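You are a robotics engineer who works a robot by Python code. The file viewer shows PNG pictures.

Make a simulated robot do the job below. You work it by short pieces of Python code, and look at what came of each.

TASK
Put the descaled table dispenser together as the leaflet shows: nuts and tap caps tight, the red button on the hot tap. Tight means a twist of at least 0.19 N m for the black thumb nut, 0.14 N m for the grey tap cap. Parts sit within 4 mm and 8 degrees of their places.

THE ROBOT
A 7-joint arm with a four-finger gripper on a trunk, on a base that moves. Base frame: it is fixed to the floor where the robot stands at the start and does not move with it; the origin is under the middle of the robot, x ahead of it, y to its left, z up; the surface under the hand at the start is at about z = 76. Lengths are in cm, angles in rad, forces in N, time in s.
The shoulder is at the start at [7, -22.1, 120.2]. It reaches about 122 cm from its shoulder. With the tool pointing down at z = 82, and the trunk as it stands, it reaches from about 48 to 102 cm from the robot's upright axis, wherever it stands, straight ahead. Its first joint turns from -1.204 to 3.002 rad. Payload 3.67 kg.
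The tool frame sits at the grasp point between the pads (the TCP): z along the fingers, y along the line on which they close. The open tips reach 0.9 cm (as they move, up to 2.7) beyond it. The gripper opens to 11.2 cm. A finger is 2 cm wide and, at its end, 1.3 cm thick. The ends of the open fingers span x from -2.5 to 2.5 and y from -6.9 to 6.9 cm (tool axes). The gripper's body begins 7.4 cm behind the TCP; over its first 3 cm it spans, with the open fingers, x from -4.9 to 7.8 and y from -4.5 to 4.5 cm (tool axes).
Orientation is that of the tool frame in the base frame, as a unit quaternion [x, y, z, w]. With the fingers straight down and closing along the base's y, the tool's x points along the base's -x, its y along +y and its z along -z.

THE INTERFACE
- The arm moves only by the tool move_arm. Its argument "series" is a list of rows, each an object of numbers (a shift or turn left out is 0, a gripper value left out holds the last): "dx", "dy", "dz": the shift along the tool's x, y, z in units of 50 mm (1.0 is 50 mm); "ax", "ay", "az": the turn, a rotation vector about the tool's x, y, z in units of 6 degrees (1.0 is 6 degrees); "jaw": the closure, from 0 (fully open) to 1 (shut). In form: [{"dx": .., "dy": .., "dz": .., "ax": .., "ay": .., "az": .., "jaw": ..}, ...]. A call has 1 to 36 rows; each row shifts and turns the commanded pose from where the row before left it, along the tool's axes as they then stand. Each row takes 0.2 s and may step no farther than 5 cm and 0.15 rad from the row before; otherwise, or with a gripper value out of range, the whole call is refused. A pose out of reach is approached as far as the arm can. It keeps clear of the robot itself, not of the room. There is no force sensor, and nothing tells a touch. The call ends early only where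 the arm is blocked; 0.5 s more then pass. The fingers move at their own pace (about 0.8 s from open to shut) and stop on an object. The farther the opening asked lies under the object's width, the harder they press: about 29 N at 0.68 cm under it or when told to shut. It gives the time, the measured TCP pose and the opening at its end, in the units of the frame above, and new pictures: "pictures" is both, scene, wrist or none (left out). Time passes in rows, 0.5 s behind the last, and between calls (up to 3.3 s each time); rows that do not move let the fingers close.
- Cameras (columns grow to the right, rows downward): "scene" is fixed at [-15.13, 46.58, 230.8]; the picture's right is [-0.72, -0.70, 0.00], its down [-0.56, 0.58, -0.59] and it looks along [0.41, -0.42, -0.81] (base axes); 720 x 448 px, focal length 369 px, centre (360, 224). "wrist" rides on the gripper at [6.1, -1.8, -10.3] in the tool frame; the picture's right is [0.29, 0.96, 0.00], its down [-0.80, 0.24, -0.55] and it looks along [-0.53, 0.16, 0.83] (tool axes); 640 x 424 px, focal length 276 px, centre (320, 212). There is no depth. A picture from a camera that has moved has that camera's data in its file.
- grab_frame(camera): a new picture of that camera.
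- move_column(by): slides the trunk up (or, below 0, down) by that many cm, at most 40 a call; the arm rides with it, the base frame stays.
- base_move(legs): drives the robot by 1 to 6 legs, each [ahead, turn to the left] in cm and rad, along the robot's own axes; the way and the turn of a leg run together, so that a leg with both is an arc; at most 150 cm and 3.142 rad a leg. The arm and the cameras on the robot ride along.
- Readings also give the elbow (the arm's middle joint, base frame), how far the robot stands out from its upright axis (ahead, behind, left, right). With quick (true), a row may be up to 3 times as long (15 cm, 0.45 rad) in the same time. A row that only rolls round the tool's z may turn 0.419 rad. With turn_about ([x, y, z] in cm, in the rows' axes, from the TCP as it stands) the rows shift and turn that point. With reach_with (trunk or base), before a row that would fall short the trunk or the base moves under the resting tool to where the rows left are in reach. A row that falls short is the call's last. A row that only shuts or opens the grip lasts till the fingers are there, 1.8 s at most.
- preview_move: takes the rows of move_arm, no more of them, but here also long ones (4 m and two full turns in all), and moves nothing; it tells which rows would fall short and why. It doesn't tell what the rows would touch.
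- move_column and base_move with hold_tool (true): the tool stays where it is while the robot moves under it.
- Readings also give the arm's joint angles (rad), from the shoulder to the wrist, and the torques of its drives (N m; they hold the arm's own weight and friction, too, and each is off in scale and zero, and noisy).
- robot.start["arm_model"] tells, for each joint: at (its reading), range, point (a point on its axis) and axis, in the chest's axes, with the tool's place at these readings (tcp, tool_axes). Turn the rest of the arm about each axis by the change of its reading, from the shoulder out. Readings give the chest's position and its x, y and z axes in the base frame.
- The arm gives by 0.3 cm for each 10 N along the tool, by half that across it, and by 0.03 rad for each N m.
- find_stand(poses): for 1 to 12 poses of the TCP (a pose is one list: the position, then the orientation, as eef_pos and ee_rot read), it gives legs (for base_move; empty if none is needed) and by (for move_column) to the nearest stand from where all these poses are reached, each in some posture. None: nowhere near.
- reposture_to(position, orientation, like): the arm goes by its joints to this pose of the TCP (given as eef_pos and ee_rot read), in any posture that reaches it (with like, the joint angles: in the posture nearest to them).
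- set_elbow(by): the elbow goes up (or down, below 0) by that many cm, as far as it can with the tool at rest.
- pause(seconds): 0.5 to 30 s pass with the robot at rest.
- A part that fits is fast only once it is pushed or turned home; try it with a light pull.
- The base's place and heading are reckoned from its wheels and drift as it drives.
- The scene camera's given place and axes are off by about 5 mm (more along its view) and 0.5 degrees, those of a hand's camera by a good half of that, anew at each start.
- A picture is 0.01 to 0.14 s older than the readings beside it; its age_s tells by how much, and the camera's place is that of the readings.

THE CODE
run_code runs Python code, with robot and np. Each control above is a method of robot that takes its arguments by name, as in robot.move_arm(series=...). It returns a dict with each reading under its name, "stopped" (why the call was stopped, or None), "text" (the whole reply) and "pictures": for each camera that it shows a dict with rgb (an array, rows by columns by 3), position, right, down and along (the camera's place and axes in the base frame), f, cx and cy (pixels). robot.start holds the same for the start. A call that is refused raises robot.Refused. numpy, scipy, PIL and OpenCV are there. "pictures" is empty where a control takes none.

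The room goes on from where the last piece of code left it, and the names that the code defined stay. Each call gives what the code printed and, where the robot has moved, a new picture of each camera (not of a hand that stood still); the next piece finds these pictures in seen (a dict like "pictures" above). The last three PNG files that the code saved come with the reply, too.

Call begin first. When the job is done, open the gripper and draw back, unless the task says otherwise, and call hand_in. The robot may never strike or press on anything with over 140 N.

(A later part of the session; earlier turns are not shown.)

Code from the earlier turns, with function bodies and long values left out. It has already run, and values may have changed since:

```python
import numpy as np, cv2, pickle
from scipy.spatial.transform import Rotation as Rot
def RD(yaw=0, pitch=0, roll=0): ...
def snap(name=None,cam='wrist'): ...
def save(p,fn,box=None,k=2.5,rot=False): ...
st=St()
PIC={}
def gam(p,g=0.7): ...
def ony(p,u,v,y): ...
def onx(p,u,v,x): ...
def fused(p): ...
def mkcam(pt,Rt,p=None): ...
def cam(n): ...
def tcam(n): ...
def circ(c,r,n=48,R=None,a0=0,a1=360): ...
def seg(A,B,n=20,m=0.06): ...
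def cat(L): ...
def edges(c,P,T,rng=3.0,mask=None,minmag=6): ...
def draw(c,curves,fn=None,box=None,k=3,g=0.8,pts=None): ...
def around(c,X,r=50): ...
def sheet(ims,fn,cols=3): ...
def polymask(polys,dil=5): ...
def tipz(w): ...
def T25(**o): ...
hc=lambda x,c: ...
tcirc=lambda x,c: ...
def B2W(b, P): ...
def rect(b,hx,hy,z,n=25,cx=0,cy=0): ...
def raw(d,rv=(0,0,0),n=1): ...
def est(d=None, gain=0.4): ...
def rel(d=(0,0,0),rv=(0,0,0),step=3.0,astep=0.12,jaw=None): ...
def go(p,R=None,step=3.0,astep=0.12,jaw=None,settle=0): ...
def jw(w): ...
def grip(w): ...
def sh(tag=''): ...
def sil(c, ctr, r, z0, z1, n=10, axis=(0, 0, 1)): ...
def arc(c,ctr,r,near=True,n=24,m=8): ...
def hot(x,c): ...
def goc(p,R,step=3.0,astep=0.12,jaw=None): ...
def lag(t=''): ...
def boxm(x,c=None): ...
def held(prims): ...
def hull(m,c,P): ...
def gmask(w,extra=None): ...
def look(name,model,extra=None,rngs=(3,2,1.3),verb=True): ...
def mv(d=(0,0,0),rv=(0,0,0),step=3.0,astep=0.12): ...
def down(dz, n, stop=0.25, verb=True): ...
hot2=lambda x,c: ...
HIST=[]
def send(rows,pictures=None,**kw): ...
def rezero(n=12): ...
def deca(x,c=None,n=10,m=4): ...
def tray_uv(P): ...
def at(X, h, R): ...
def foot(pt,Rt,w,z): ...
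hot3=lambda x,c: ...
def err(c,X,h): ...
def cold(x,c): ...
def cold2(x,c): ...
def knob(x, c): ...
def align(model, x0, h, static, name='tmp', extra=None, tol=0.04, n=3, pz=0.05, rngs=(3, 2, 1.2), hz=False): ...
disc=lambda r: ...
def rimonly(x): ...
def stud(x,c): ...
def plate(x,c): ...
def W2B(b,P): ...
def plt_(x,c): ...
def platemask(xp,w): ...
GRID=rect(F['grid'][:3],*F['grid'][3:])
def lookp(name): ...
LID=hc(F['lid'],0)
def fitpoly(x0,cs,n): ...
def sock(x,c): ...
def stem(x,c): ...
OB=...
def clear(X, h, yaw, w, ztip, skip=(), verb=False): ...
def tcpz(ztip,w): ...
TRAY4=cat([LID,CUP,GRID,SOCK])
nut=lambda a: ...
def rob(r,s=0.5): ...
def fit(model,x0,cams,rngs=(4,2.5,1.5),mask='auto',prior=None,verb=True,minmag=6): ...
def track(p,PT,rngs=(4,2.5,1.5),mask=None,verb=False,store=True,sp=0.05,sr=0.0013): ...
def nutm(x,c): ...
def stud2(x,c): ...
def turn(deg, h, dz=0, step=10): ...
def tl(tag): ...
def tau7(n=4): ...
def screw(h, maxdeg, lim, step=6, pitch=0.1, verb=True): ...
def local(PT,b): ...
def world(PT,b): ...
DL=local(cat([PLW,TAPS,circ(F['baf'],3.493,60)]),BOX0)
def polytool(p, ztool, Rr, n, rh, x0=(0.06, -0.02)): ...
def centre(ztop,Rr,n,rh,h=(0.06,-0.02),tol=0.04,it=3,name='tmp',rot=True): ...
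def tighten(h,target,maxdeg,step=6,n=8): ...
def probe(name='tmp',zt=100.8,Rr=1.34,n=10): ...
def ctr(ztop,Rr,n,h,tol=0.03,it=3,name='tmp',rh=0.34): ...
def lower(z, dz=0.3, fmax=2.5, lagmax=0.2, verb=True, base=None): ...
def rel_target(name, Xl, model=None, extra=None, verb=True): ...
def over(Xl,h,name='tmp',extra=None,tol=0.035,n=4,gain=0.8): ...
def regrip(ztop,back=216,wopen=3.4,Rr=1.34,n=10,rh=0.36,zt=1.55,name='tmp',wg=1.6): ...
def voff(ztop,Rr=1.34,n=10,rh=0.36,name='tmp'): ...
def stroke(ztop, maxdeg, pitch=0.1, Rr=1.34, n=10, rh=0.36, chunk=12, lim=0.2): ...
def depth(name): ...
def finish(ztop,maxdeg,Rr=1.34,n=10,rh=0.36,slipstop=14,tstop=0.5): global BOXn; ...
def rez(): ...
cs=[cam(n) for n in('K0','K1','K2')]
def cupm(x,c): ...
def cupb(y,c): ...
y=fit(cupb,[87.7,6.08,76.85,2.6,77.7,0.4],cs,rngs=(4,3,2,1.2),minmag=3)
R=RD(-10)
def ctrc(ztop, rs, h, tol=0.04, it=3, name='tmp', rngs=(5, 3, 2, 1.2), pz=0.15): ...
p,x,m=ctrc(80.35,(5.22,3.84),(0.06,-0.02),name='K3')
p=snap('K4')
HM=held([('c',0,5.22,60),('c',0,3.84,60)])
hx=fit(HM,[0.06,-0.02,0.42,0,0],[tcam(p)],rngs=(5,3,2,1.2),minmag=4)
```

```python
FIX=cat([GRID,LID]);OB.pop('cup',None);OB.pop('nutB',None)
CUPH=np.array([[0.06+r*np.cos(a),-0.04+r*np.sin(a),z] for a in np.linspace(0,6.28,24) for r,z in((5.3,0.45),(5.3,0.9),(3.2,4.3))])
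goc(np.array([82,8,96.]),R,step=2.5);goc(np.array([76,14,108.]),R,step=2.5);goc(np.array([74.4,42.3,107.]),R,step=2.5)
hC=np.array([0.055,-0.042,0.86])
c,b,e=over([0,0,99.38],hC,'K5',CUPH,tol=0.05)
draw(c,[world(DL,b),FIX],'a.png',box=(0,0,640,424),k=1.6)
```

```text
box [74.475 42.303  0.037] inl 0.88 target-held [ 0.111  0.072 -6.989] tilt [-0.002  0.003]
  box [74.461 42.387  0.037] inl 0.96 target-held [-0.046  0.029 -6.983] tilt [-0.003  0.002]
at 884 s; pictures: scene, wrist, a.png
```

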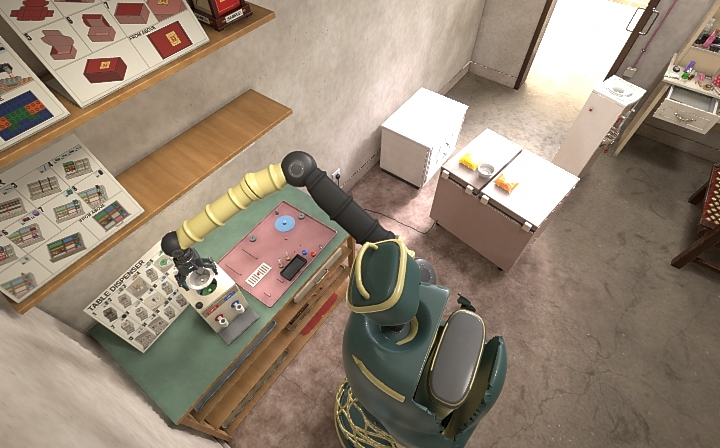

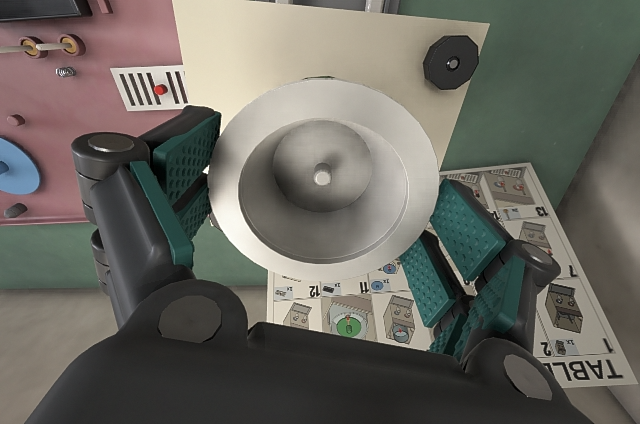

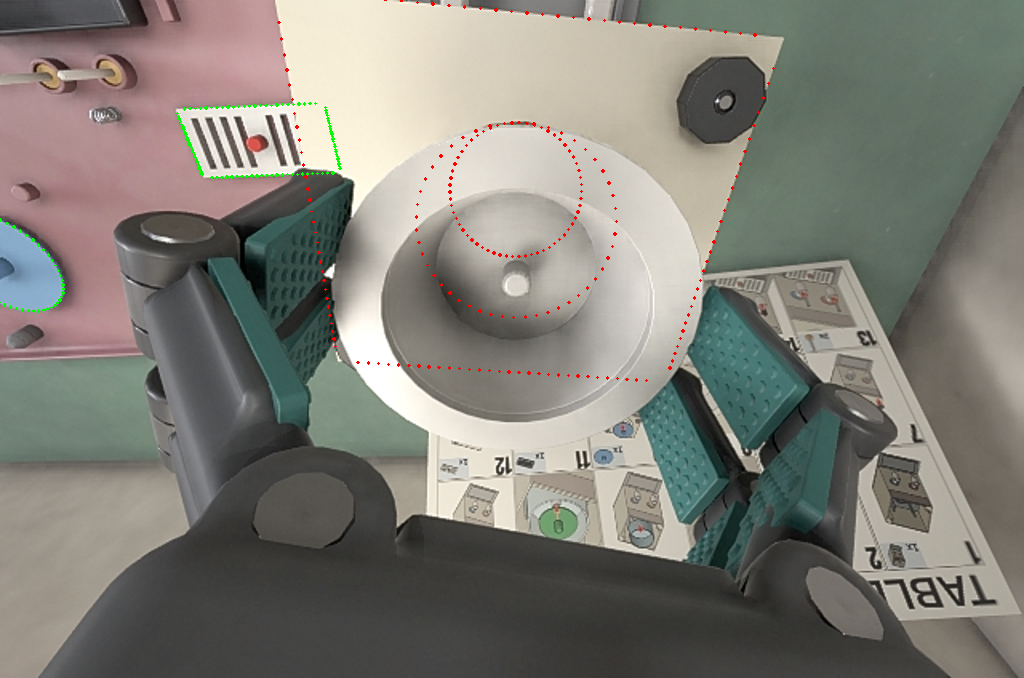

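```python
BOX=b.copy()
mv([0,0,-2.5],step=1.2);c,b,e=over([0,0,99.38],hC,'K6',CUPH,tol=0.06)
lower(101.6,dz=0.5);c,b,e=over([0,0,99.38],hC,'K6',CUPH,tol=0.07,n=1)
lower(100.1,dz=0.15);tl('end')
c,b,e=over([0,0,99.38],hC,'K7',CUPH,n=0)
```

```text
box [74.451 42.334  0.036] inl 0.95 target-held [-0.065 -0.006 -4.389] tilt [-0.002  0.003]
  box [74.457 42.334  0.037] inl 0.95 target-held [-0.09  -0.004 -4.371] tilt [-0.003  0.002]
  box [74.434 42.307  0.037] inl 0.76 target-held [ 0.03  -0.02  -4.421] tilt [-0.001  0.002]
free 103.96/-0.04/0.0 103.53/0.03/-1.1 103.06/0.06/-0.9 102.61/0.11/1.3 102.09/0.09/0.5 101.62/0.02/-0.8 lag [ 0.176 -0.019  0.02 ]
  box [74.487 42.237  0.035] inl 0.66 target-held [ 0.03  -0.037 -1.429] tilt [-0.002  0.002]
CONTACT 101.63/0.18/0.0 101.57/0.27/0.8 lag [ 0.106 -0.069  0.27 ]
end q7 1.43 z 101.57 lag [ 0.11 -0.07  0.27] rot [ 0.  2. -2.] tau1 47.6 tau567 [-0.01  0.03  0.04] w 10.19
  box [74.48  42.346  0.036] inl 0.94 target-held [ 0.075  0.079 -1.28 ] tilt [-0.003  0.002]
at 891 s; pictures: scene, wrist
```

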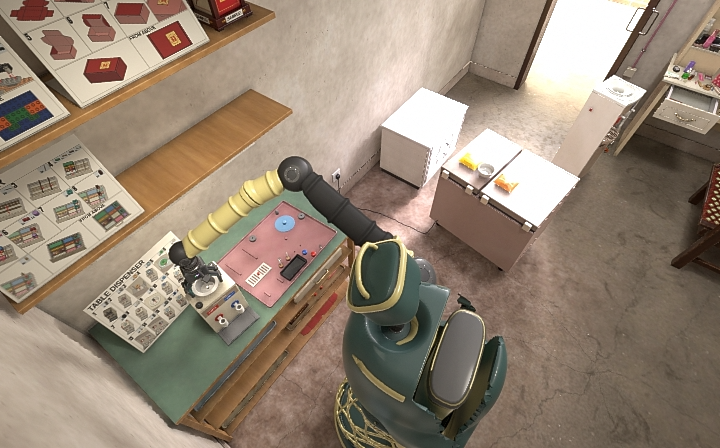

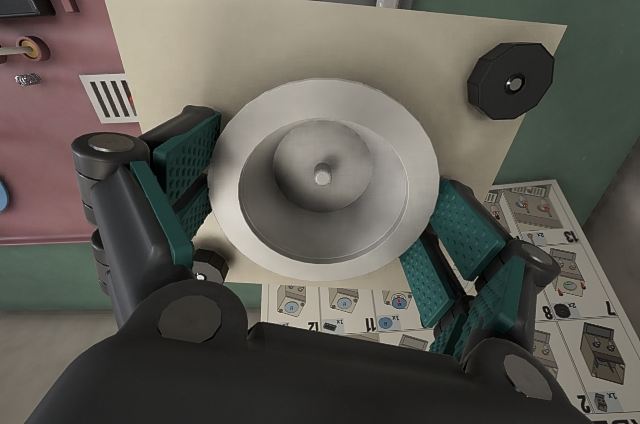

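```python
mv([0.04,0.04,0])
lower(100.1,dz=0.15,lagmax=0.3,base=48.4);tl('end')
c,b,e=over([0,0,99.38],hC,'K7',CUPH,n=0)
p=PIC['K7'];hx=fit(HM,[0.06,-0.02,0.42,0,0],[tcam(p)],rngs=(5,3,2,1.2),minmag=4)
```

```text
CONTACT 101.30/0.15/0.2 101.17/0.17/-0.7 101.11/0.26/-0.6 100.89/0.19/0.4 100.65/0.10/0.1 100.64/0.24/5.1 lag [0.056 0.091 0.24 ]
end q7 1.44 z 100.64 lag [0.06 0.09 0.24] rot [-0.  0. -2.] tau1 43.3 tau567 [ 0.06 -0.07  0.04] w 10.19
  box [74.463 42.334  0.033] inl 0.81 target-held [ 0.019 -0.014 -0.484] tilt [ 0.    -0.001]
fit [ 0.051 -0.043  0.47   0.008 -0.   ] n 95 med 0.25 inl 0.82
at 894 s; pictures: scene, wrist
```

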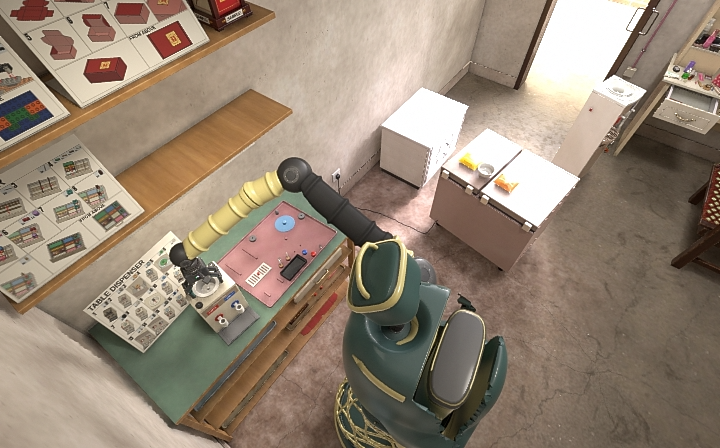

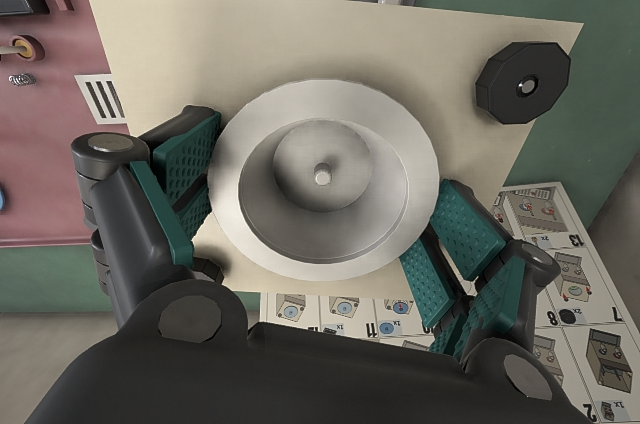

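```python
mv([0,0,0.1]);grip(10.6);grip(11.2);mv([0,0,3]);
c=look('K8',FIX);b=fit(lambda x,c: world(DL,x),BOX,[c],rngs=(6,4,2,1.2))
mv([-2,0,3]);c2=look('K9',FIX)
m=lambda x,c: cat([circ(x[:3],r,60,R=Rot.from_rotvec([x[3],x[4],0])) for r in(5.22,3.84)])
try: xk=fit(m,[b[0],b[1],99.76,0,0],[c,c2],rngs=(4,2,1.2),minmag=4)
except Exception as e:
    print(e);m=lambda x,c: cat([circ(x[:3],r,60) for r in(5.22,3.84)]);xk=fit(m,[b[0],b[1],99.76],[c,c2],rngs=(4,2,1.2),minmag=4)
draw(c2,[m(xk,c2),world(DL,b)],'a.png',box=(100,0,540,300),k=2.4)
```

```text
track d [-0.021  0.027 -0.025] [1.106 0.563 0.274] n 49 med 0.07
 actual-cmd [ 0.143 -0.06   0.073] [ 0.491  1.299 -2.218]
fit [74.451 42.351  0.036] n 116 med 0.36 inl 0.74
track d [ 0.053 -0.043  0.019] [-0.589 -0.627  0.167] n 41 med 0.13
 actual-cmd [ 0.133 -0.136  0.145] [-0.573 -1.187 -2.301]
fit [74.482 42.311 99.679  0.004 -0.011] n 240 med 0.24 inl 0.88
at 897 s; pictures: scene, wrist, a.png
```

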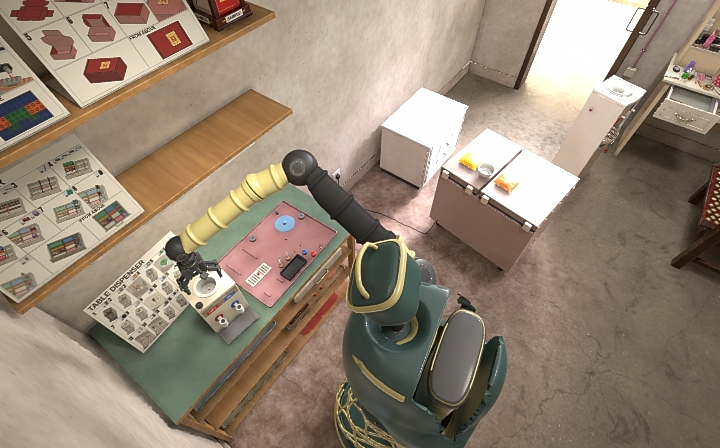

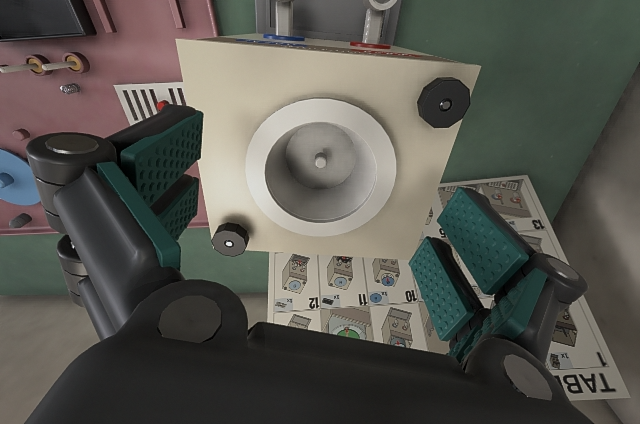

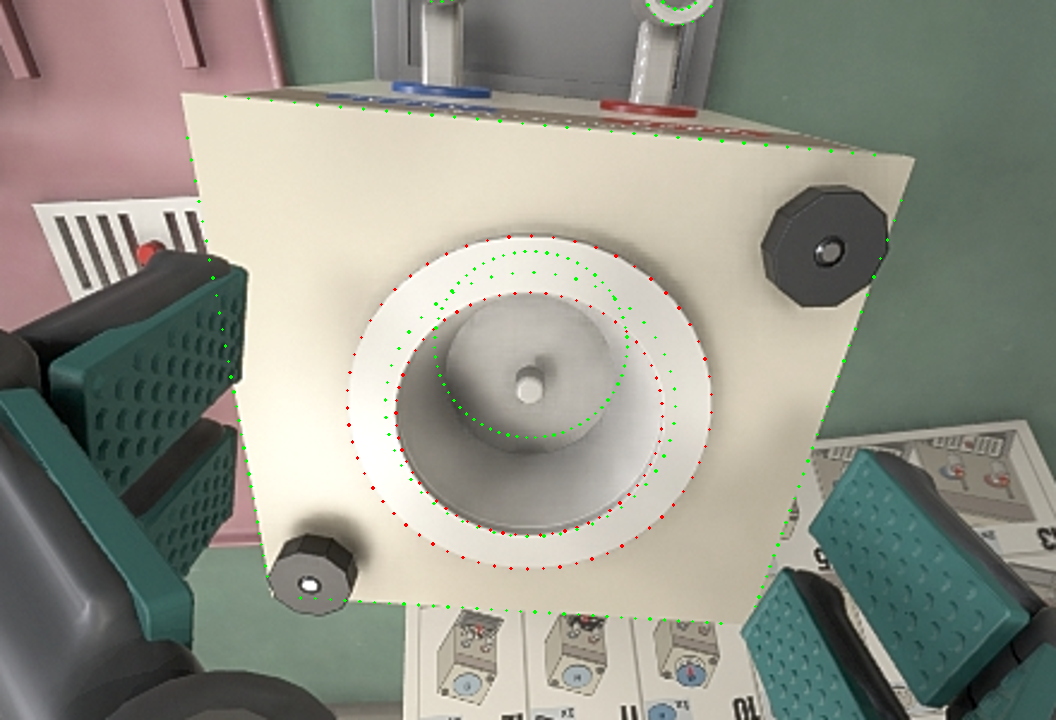

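```python
BOX=b.copy()
def mkDL():
    L=[rect([0,0,0],7.52,8.52,99.38,30),circ([0,0,99.72],5.22,50),circ([0,0,99.72],3.84,40)]
    for s_ in(1,-1): L+=[circ([-11.44,3.99*s_,89.65],1.30,24),circ([-11.44,3.99*s_,89.6],0.88,20)]
    return cat(L)
DL0=DL;DL=mkDL()
print(fit(lambda x,c: world(DL,x),BOX,[c2],rngs=(4,2,1.2)))
goc(np.array([76,14,108.]),RD(8));goc(np.array([88,0,94.]),RD(8));grip(8)
goc(np.array([98,-7.5,83.]),RD(8,pitch=30));snap('Q0')
goc(np.array([101,-7.9,83.5]),RD(8));snap('Q1')
goc(np.array([99.8,-8.5,83.]),RD(95,pitch=25));snap('Q2')
sheet([draw(cam(n),[],box=around(cam(n),[99.8,-7.93,78],45),k=6) for n in('Q0','Q1','Q2')],'a.png')
```

```text
fit [74.419 42.325  0.037] n 192 med 0.36 inl 0.83
[74.419 42.325  0.037]
at 909 s; pictures: scene, wrist, a.png
```

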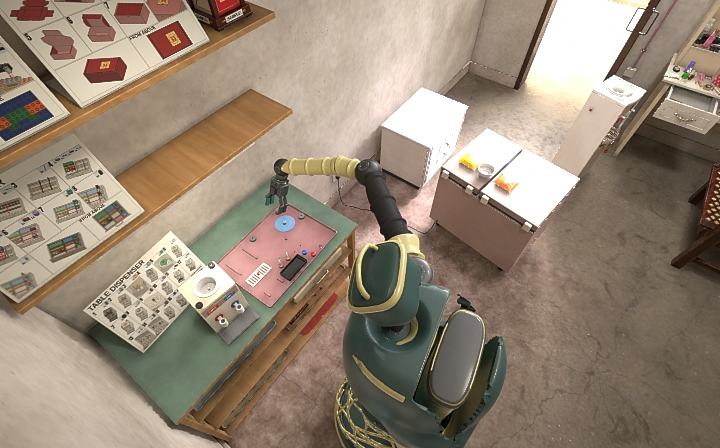

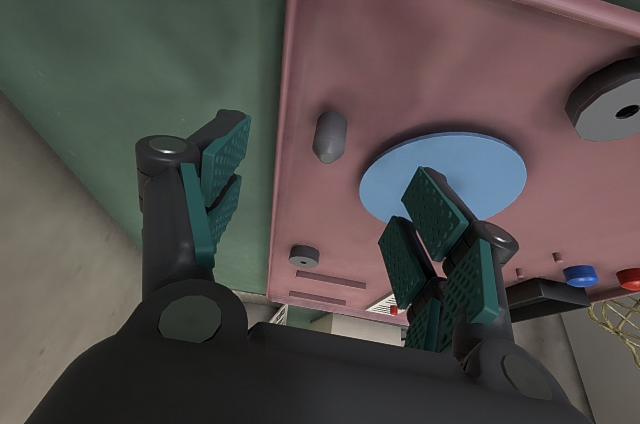

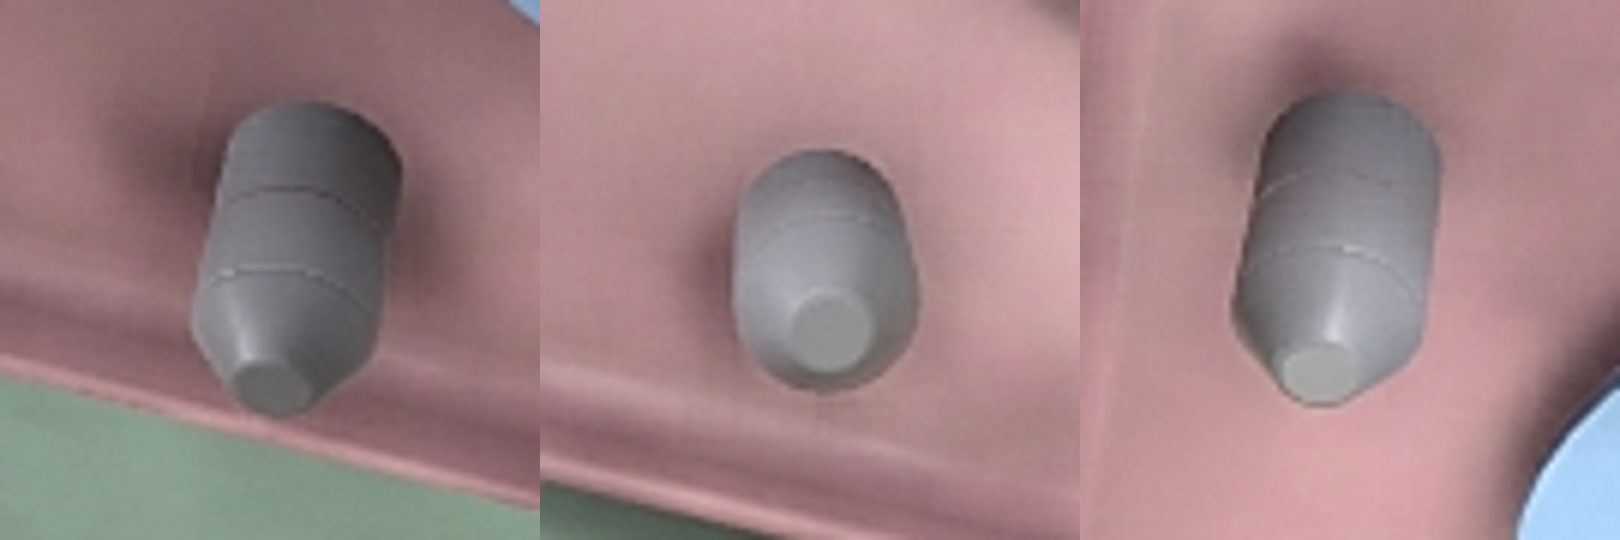

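```python
cs=[]
for n in('Q0','Q1','Q2'):
    track(n,cat([LID,TRAY4]),verb=True);cs.append(cam(n))
def pcm(x,c): # x,y,ztop,rtop,r,zshoulder,zseam,zbase
    return cat([circ(x[:3],x[3],16),sil(c,x,x[4],x[7]+0.1,x[5]-0.1,8),arc(c,[x[0],x[1],x[5]],x[4],True,10,25),arc(c,[x[0],x[1],x[7]],x[4],True,12)])
x=fit(pcm,[99.8,-7.93,79.6,0.36,0.85,78.7,77.6,76.56],cs,rngs=(5,3,2,1.2),minmag=3,prior=np.array([1,1,1,1,1,1,.1,.1]))
sheet([draw(c,[pcm(x,c)],box=around(c,[99.8,-7.93,78],45),k=6) for c in cs],'a.png')
```

```text
track d [ 0.082 -0.09   0.104] [-0.247 -0.143  0.658] n 62 med 0.09
track d [ 0.057 -0.044  0.075] [0.244 0.431 0.219] n 58 med 0.09
track d [-0.008  0.081  0.086] [-1.911 -1.355 -0.74 ] n 165 med 0.13
fit [99.906 -7.783 79.44   0.386  0.895 78.759 77.6   76.63 ] n 162 med 0.21 inl 0.85
at 909 s; pictures: a.png
```

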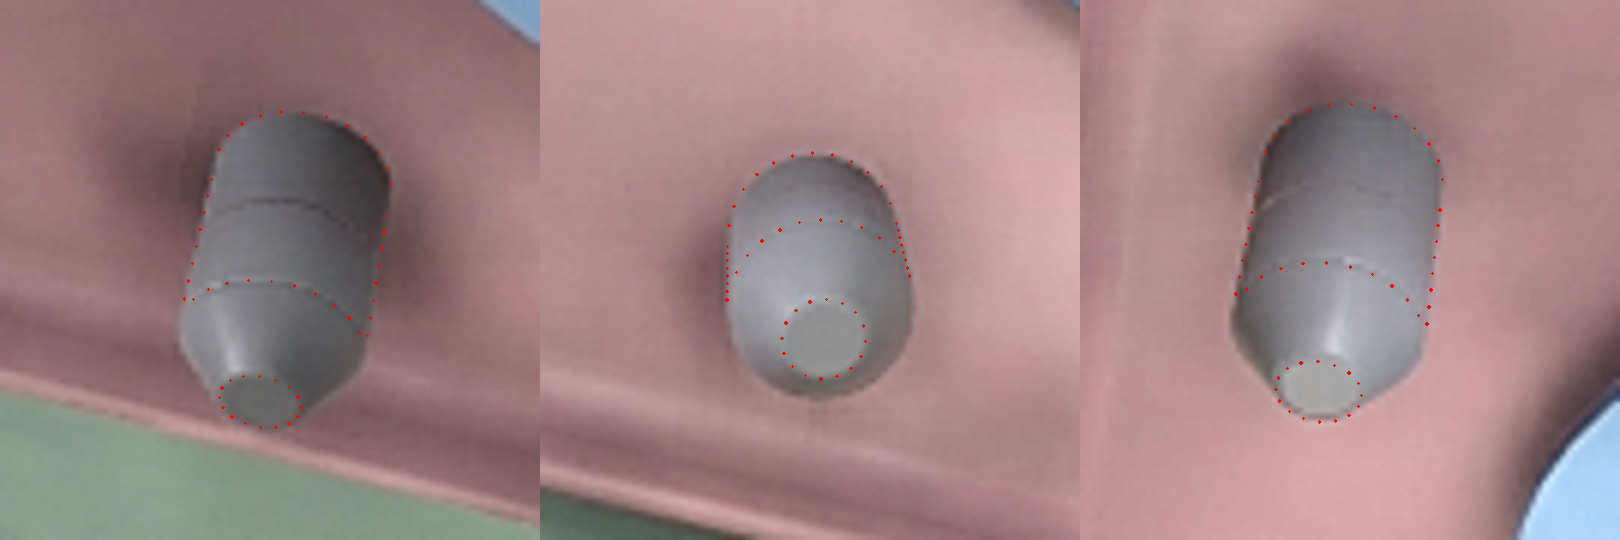

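```python
PC=x.copy();R=RD(99.5)
goc(np.array([99.9,-7.8,84.]),R);grip(2.5);goc(np.array([99.9,-7.8,82.7]),R)
HP=held([('c',2.88,0.386,16),('sil',0.1,2.05,0.895),('near',2.19,0.895),('near',0.03,0.895)])
def ctrh(HM,zbase,h,tol=0.04,it=3,name='tmp',rngs=(5,3,2,1.2),pz=0.08,minmag=3,mask='auto'):
    # centre an upright part (model in the tool frame, origin at its base) on the tool point h
    for i in range(it+1):
        p=snap(name);pt,Rt=fused(p);zt=pt[2]-zbase;tz=Rt.inv().apply([0,0,-1])
        x=fit(HM,[h[0],h[1],zt,-tz[1],tz[0]],[tcam(p)],prior=np.array([1,1,pz,.003,.003]),rngs=rngs,verb=False,minmag=minmag,mask=mask)
        e=st.cR.apply([x[0]-h[0],x[1]-h[1],0]);print('  in tool',x,'zt %.2f'%zt,'inl %.2f'%st.inl)
        if np.abs(e).max()<tol or i==it: break
        mv([e[0]*0.8,e[1]*0.8,0])
    return p,x
p,x=ctrh(HP,76.56,(0.06,-0.02),name='Q3')
draw(tcam(p),[HP(x,tcam(p))],'a.png',box=(250,100,400,250),k=6)
```

```text
in tool [ 0.107  0.037  6.195 -0.001  0.003] zt 6.19 inl 0.88
  in tool [-0.015 -0.017  6.332 -0.002  0.003] zt 6.33 inl 0.83
  in tool [ 0.078  0.046  6.294 -0.001  0.004] zt 6.30 inl 0.89
  in tool [ 0.078 -0.041  6.229 -0.002  0.004] zt 6.21 inl 0.89
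at 914 s; pictures: scene, wrist, a.png
```

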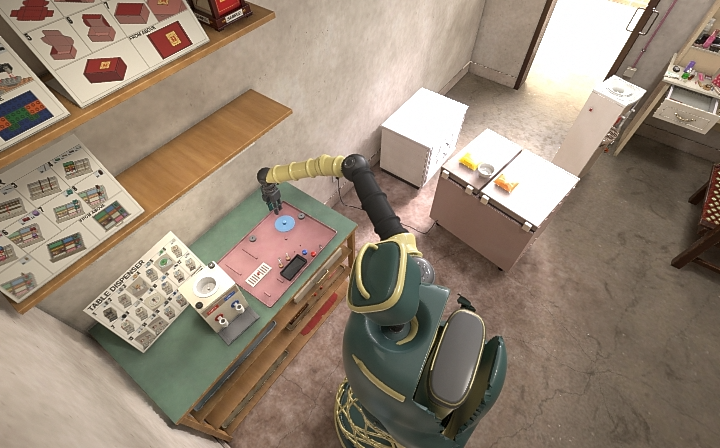

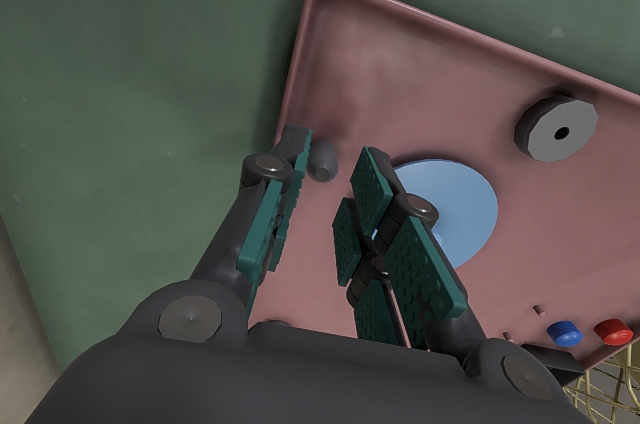

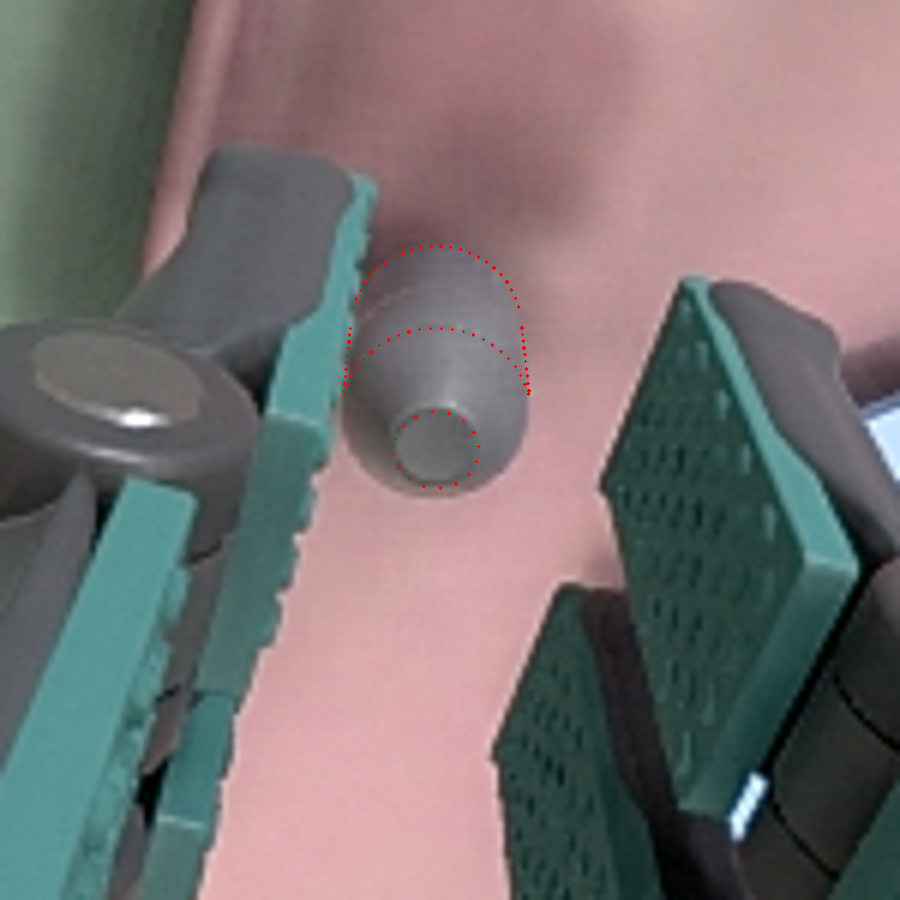

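```python
grip(2.15);mv([0,0,81.0-st.p[2]],step=1);lower(st.cp[2]-0.42,dz=0.14,lagmax=0.3)
p,x=ctrh(HP,76.56,(0.06,-0.02),name='Q4',tol=0.05);zb=x[2]
grip(1.75);print(st.w);grip(1.35);print(st.w);grip(0.95);tl('g')
mv([0,0,0.5]);mv([-0.5,0,2.5]);tl('up')
p=snap('Q5');hx=fit(HP,[0.06,-0.02,zb,0,0],[tcam(p)],prior=np.array([1,1,.05,.05,.05]),rngs=(4,2,1.2),minmag=3)
draw(tcam(p),[HP(hx,tcam(p))],'a.png',box=(250,100,400,250),k=6)
```

```text
free 80.64/-0.06/0.0 80.56/0.00/0.2 80.49/0.07/-0.1 lag [ 0.1   -0.052  0.07 ]
  in tool [ 0.067 -0.122  3.93  -0.002  0.004] zt 3.92 inl 0.83
  in tool [ 0.09   0.004  3.843 -0.001  0.004] zt 3.83 inl 0.88
1.73
1.48
g q7 -1.21 z 80.50 lag [0.1  0.11 0.08] rot [ 4. -1.  3.] tau1 47.1 tau567 [-0.04  0.04  0.11] w 1.44
up q7 -1.19 z 83.44 lag [0.02 0.05 0.02] rot [3. 0. 3.] tau1 46.8 tau567 [ 0.14 -0.19  0.03] w 1.44
fit [ 0.038 -0.014  3.843 -0.014  0.015] n 13 med 0.03 inl 1.00
at 922 s; pictures: scene, wrist, a.png
```

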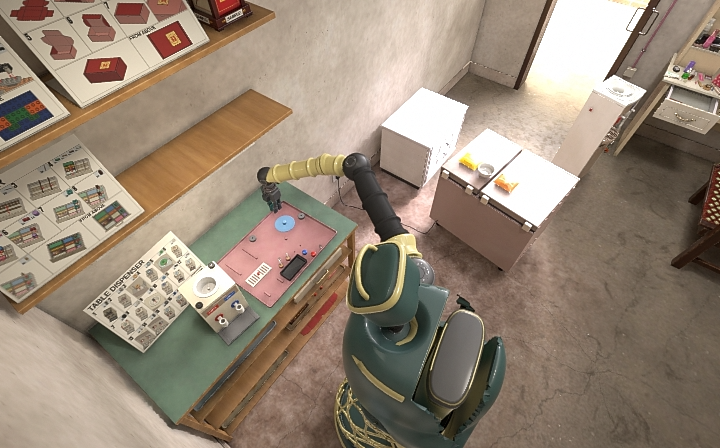

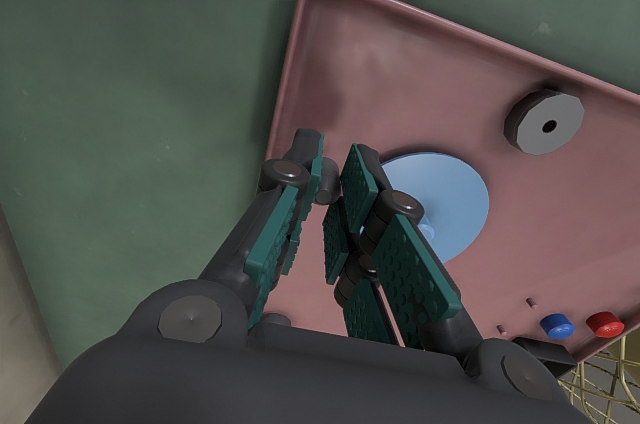

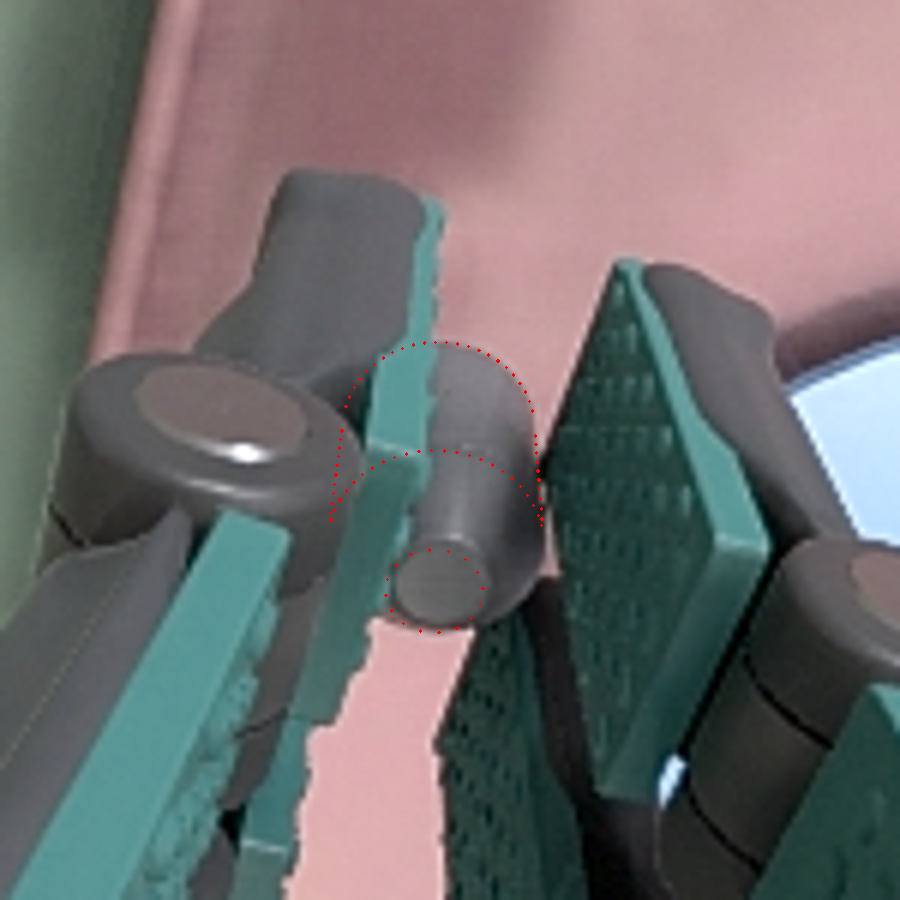

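```python
OB.pop('pincap',None)
hP=np.array([0.06,-0.02,3.9]);R=RD(5)
PCH=np.array([[0.06+0.95*np.cos(a),-0.02+0.95*np.sin(a),z] for a in np.linspace(0,6.28,12) for z in(1.0,3.95)])
goc(np.array([92,-4,90.]),RD(50));goc(np.array([78,10,106.]),R);goc(np.array([75.9,42.4,107.]),R)
mv([0,0,-3.5]);
c=look('Q6',FIX,PCH);b=fit(lambda x,c: world(DL,x),BOX,[c],rngs=(4,2,1.2),mask=gmask(c['w'],PCH))
COL=lambda x,c: cat([circ(x[:3],5.22,60),circ(x[:3],3.84,60)])
xk=fit(COL,[b[0],b[1],99.72],[c],rngs=(3,2,1.2),mask=gmask(c['w'],PCH),prior=np.array([1,1,.05]),minmag=4)
pinm=lambda x,c: cat([circ(x[:3],0.43,16),arc(c,[x[0],x[1],96.17],0.5,True,8)])
xp=fit(pinm,[xk[0],xk[1],97.1],[c],rngs=(3,2,1.2),mask=gmask(c['w'],PCH),prior=np.array([1,1,.05]),minmag=3)
draw(c,[world(DL,b),pinm(xp,c)],'a.png',box=(180,20,480,280),k=3.5)
```

```text
track d [-0.034 -0.018 -0.002] [-0.287  0.616 -0.761] n 39 med 0.10
 actual-cmd [0.152 0.032 0.065] [ 1.018  0.19  -2.592]
fit [74.514 42.308  0.044] n 100 med 0.39 inl 0.79
fit [74.506 42.298 99.665] n 71 med 0.37 inl 0.94
fit [74.525 42.292 97.092] n 16 med 0.21 inl 0.94
at 931 s; pictures: scene, wrist, a.png
```

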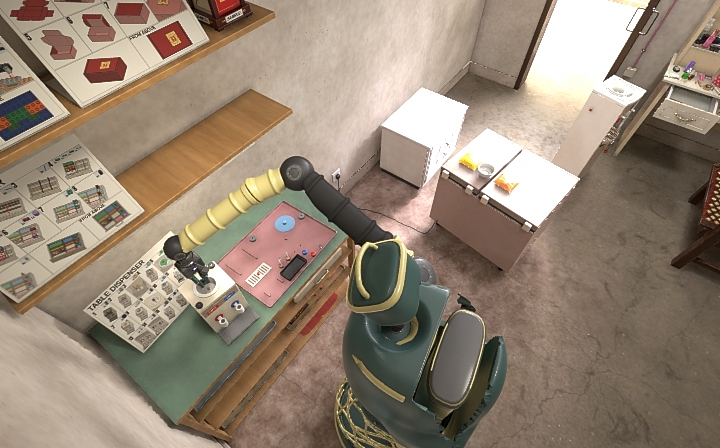

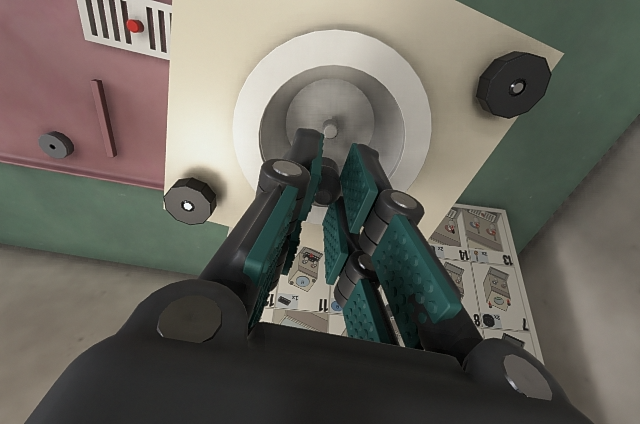

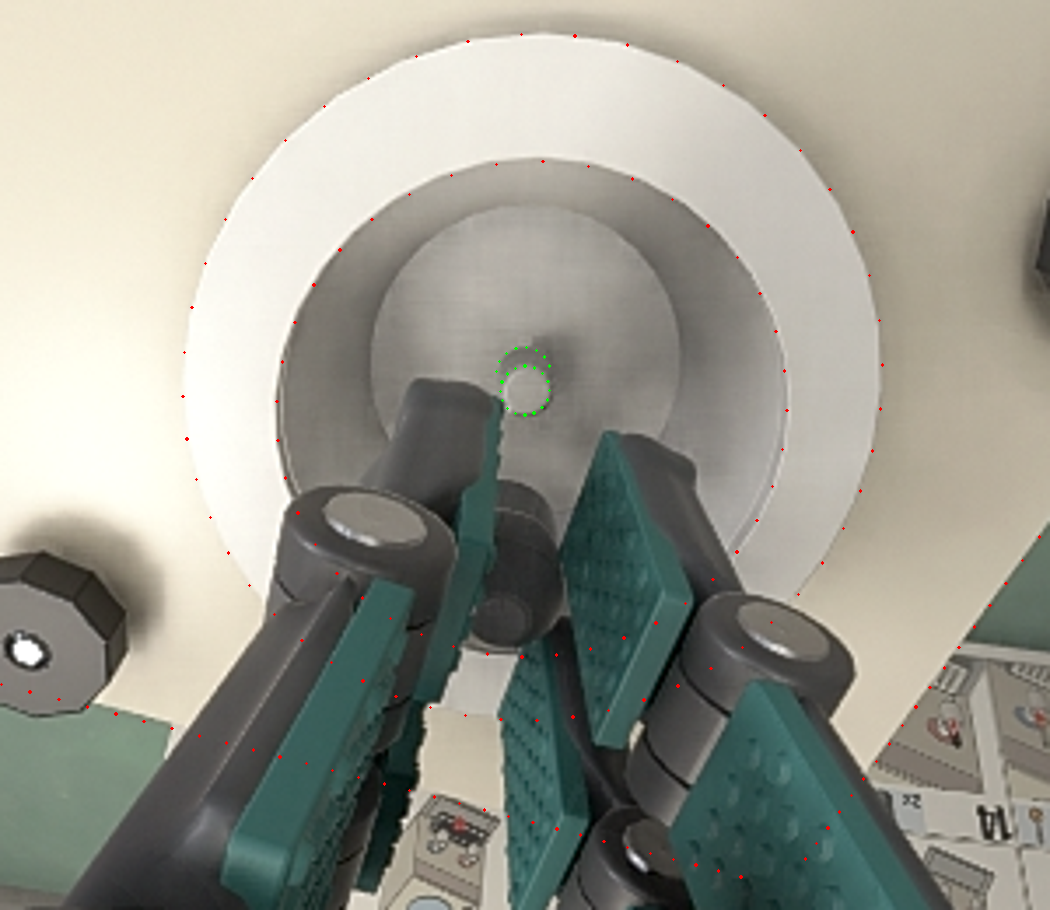

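```python
def overm(model,x0,h,name='tmp',extra=None,tol=0.035,n=4,gain=0.8,pz=0.05,rngs=(4,2.5,1.2),dz=0,minmag=4):
    x0=np.array(x0,float)
    for i in range(n+1):
        p=snap(name);c=cam(p)
        x=fit(model,x0,[c],rngs=rngs,mask=gmask(c['w'],extra),prior=np.array([1,1,pz]),verb=False,minmag=minmag)
        e=x[:3]+[0,0,dz]-(c['pt']+c['Rt'].apply(h));print('  target',x,'inl %.2f'%st.inl,'target-held',e,'tilt',c['Rt'].apply([0,0,1])[:2])
        if np.abs(e[:2]).max()<tol or i==n: break
        mv([e[0]*gain,e[1]*gain,0])
    return c,x,e
mv([-1.55,-0.1,0]);c,x,e=overm(COL,xk,hP,extra=PCH,tol=0.1,dz=-3.52)
mv([0,0,-2.1],step=1);c,x,e=overm(COL,xk,hP,name='Q7',extra=PCH,dz=-3.52)
if np.abs(e[:2]).max()<0.07:
    r=lower(st.cp[2]+e[2]+0.35,dz=0.12,lagmax=0.3,fmax=2.2);tl('x')
c,x,e=overm(COL,xk,hP,name='Q8',extra=PCH,dz=-3.52,n=0)
save(gam(PIC['Q8']),'a.png',box=(200,60,450,280),k=4)
```

```text
target [74.534 42.329 99.601] inl 0.92 target-held [ 0.072  0.054 -3.602] tilt [0.002 0.001]
  target [74.432 42.337 99.65 ] inl 0.89 target-held [-0.002 -0.021 -1.442] tilt [0.001 0.002]
CONTACT 101.26/-0.02/0.0 101.20/0.04/0.4 101.15/0.11/0.3 100.98/0.06/0.0 101.06/0.26/1.3 100.83/0.15/3.0 lag [0.07 0.01 0.15]
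x q7 1.21 z 100.83 lag [0.07 0.01 0.15] rot [ 2. -2. -3.] tau1 44.8 tau567 [ 0.02 -0.33  0.04] w 1.44
  target [74.458 42.272 99.638] inl 0.95 target-held [ 0.063  0.026 -0.845] tilt [0.003 0.003]
at 936 s; pictures: scene, wrist, a.png
```

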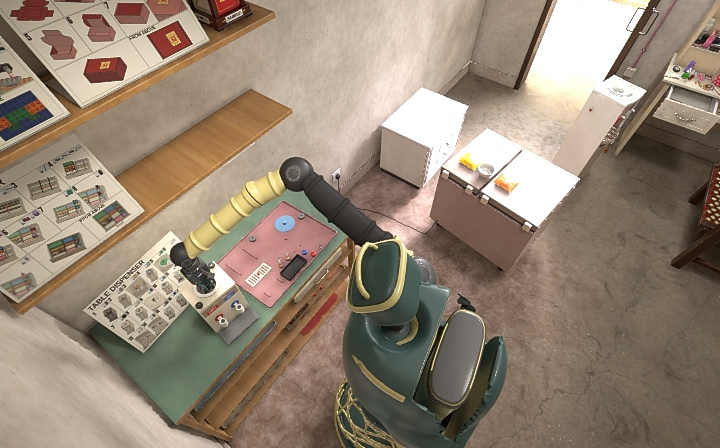

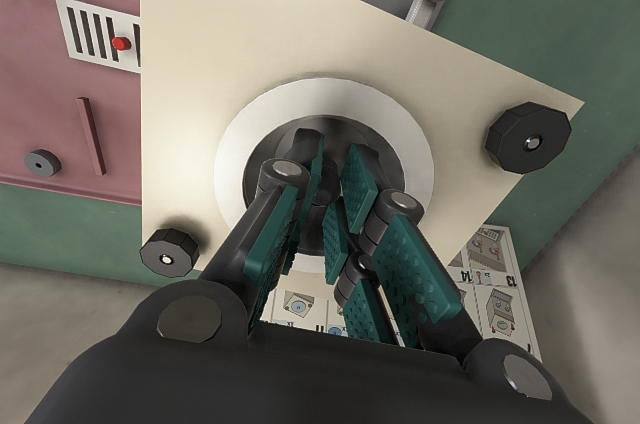

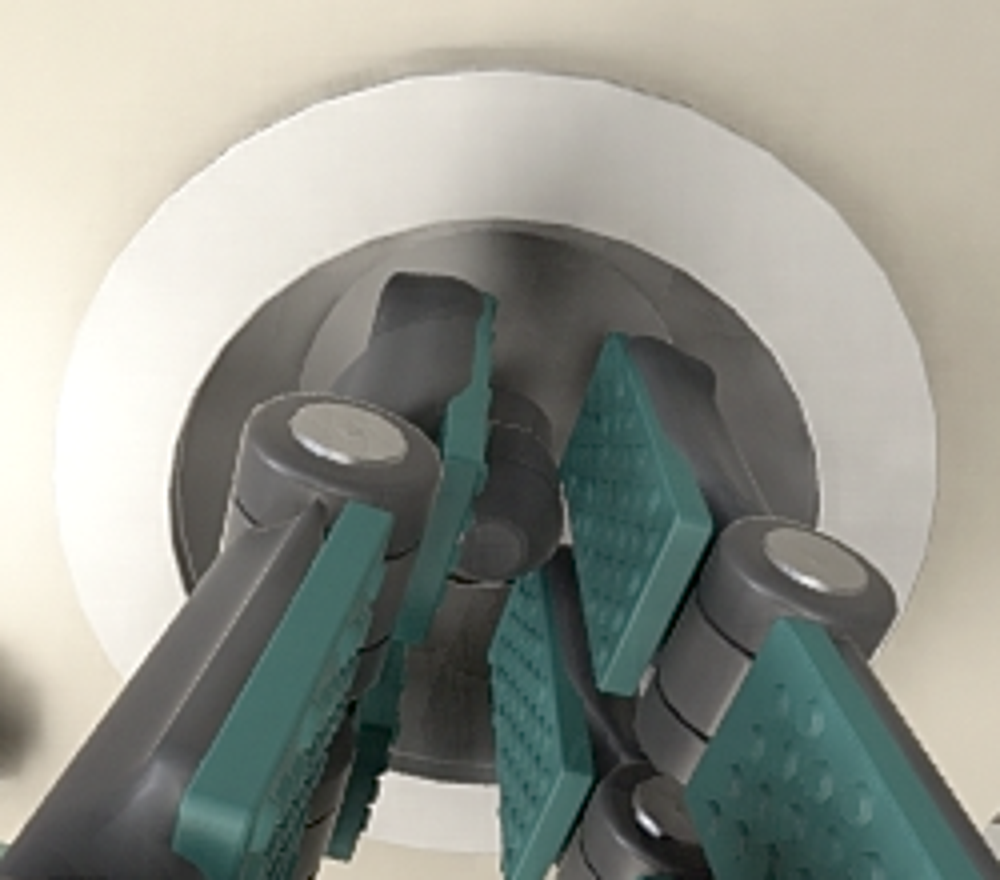

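```python
def wiggle(base,ds,dz=-0.03,slid=0.1):
    c0=st.cp.copy();z0=st.p[2]
    for d in ds:
        goc(c0+[d[0],d[1],dz],st.cR);l=st.p-st.cp
        print(d,'z %.2f'%st.p[2],'lag',l,'f %.1f'%(base-st.tau[0]))
        if st.p[2]<z0-slid: print('slid');return True
    return False
base=st.base
r=wiggle(base,[(0.07,0.03),(0.12,0.05),(0.07,0.12),(-0.03,0.12),(-0.1,0.03),(-0.08,-0.08),(0.03,-0.11),(0.12,-0.06)],dz=-0.06)
c,x,e=overm(COL,xk,hP,name='Q8',extra=PCH,dz=-3.52,n=0)
```

```text
(0.07, 0.03) z 100.67 lag [-0.02  0.06  0.05] f 1.2
slid
  target [74.431 42.318 99.603] inl 0.88 target-held [ 0.057  0.016 -0.733] tilt [0.    0.002]
at 936 s; pictures: scene, wrist
```

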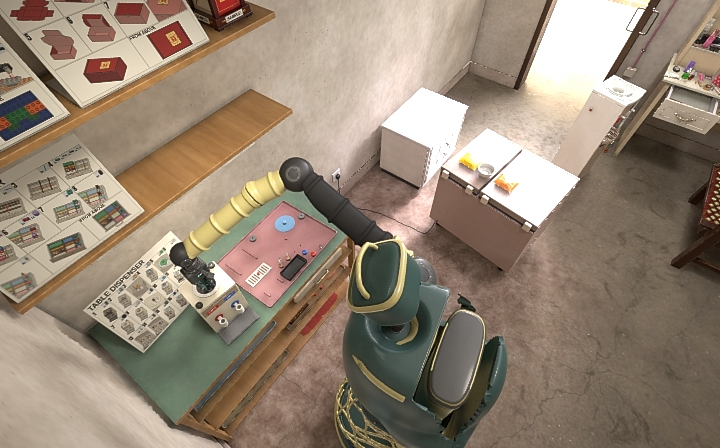

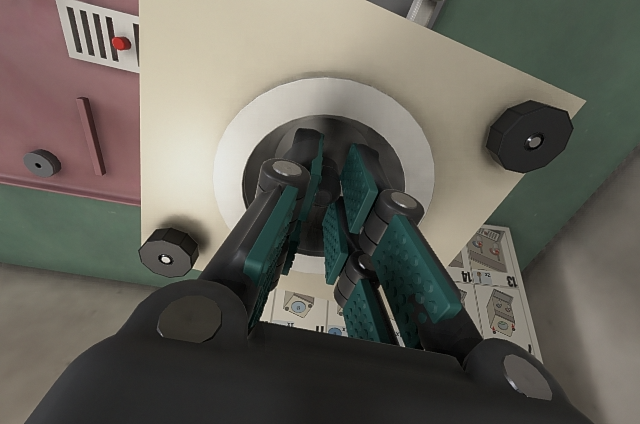

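```python
mv([0.03,0,0]);r=lower(st.cp[2]-0.8,dz=0.1,lagmax=0.35,fmax=3.5,base=base);tl('x')
c,x,e=overm(COL,xk,hP,name='Q8',extra=PCH,dz=-3.52,n=0)
p=PIC['Q8'];draw(tcam(p),[HP(hx,tcam(p))],'a.png',box=(250,100,400,250),k=6,g=0.5)
```

```text
CONTACT 100.75/0.23/1.2 100.71/0.29/2.3 100.70/0.38/2.5 100.60/0.38/4.1 lag [-0.02  0.    0.38]
x q7 1.21 z 100.60 lag [-0.02  0.    0.38] rot [ 2.  0. -3.] tau1 43.7 tau567 [-0.02  0.03 -0.08] w 1.44
  target [74.481 42.356 99.633] inl 0.95 target-held [ 0.066  0.024 -0.583] tilt [0.001 0.002]
at 938 s; pictures: scene, wrist, a.png
```

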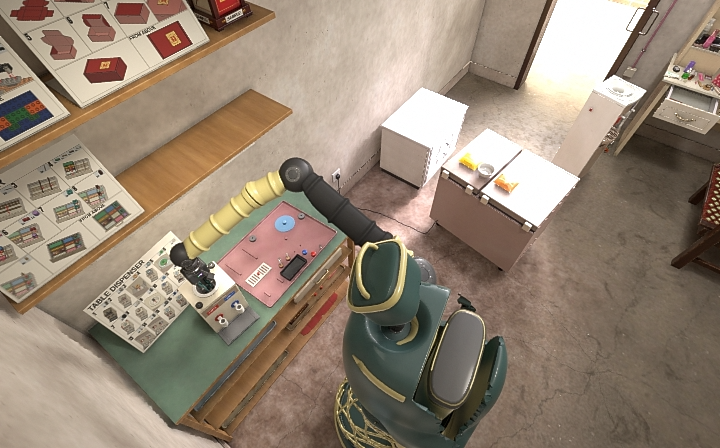

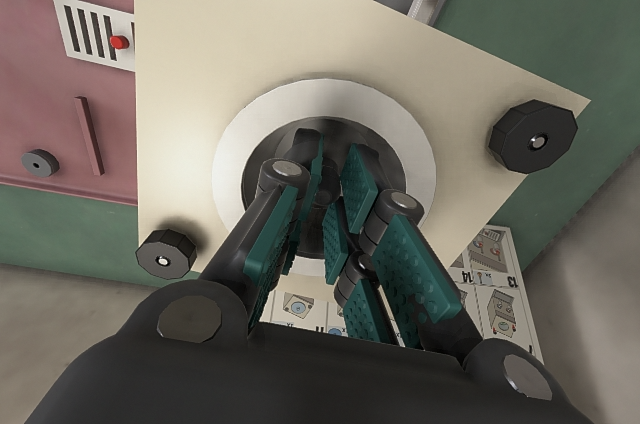

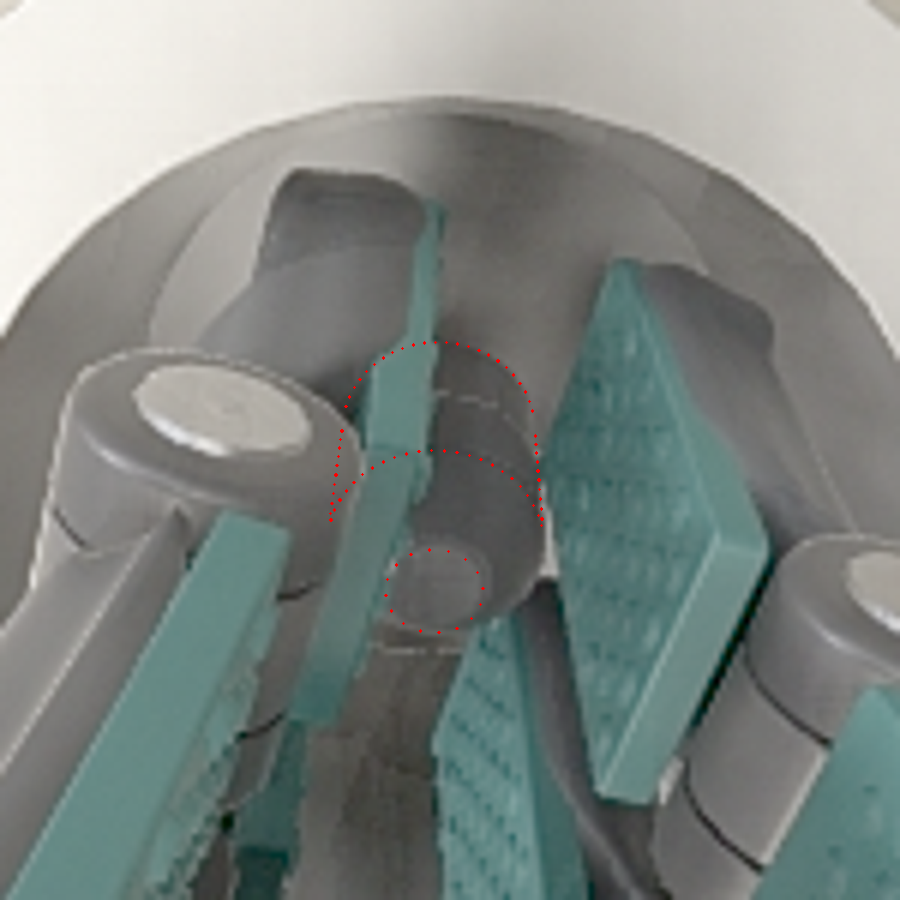

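```python
mv([0.07,0.02,0]);tl('c')
for i in range(8):
    mv([0,0,-0.1]);f=base-st.tau[0];print('z %.2f'%st.p[2],'lag',st.p-st.cp,'f %.1f'%f)
    if f>9.5 or st.p[2]<100.0: break
c,x,e=overm(COL,xk,hP,name='Q8',extra=PCH,dz=-3.52,n=0)
p=PIC['Q8'];draw(tcam(p),[HP(hx,tcam(p))],'a.png',box=(250,100,400,250),k=6,g=0.5)
```

```text
c q7 1.20 z 100.58 lag [-0.09 -0.01  0.36] rot [-0. -0. -3.] tau1 44.2 tau567 [-0.41  0.5   0.11] w 1.44
z 100.56 lag [ 0.15 -0.04  0.44] f 4.1
z 100.56 lag [ 0.16 -0.04  0.54] f 4.6
z 100.46 lag [0.13 0.01 0.54] f 4.7
z 100.23 lag [-0.09  0.02  0.41] f 3.9
z 100.25 lag [0.06 0.04 0.53] f 4.0
z 100.11 lag [0.07 0.09 0.49] f 4.7
z 100.10 lag [0.07 0.1  0.58] f 6.6
z 100.10 lag [0.07 0.09 0.68] f 8.1
  target [74.606 42.406 99.643] inl 0.93 target-held [ 0.059  0.016 -0.071] tilt [0.003 0.003]
at 942 s; pictures: scene, wrist, a.png
```

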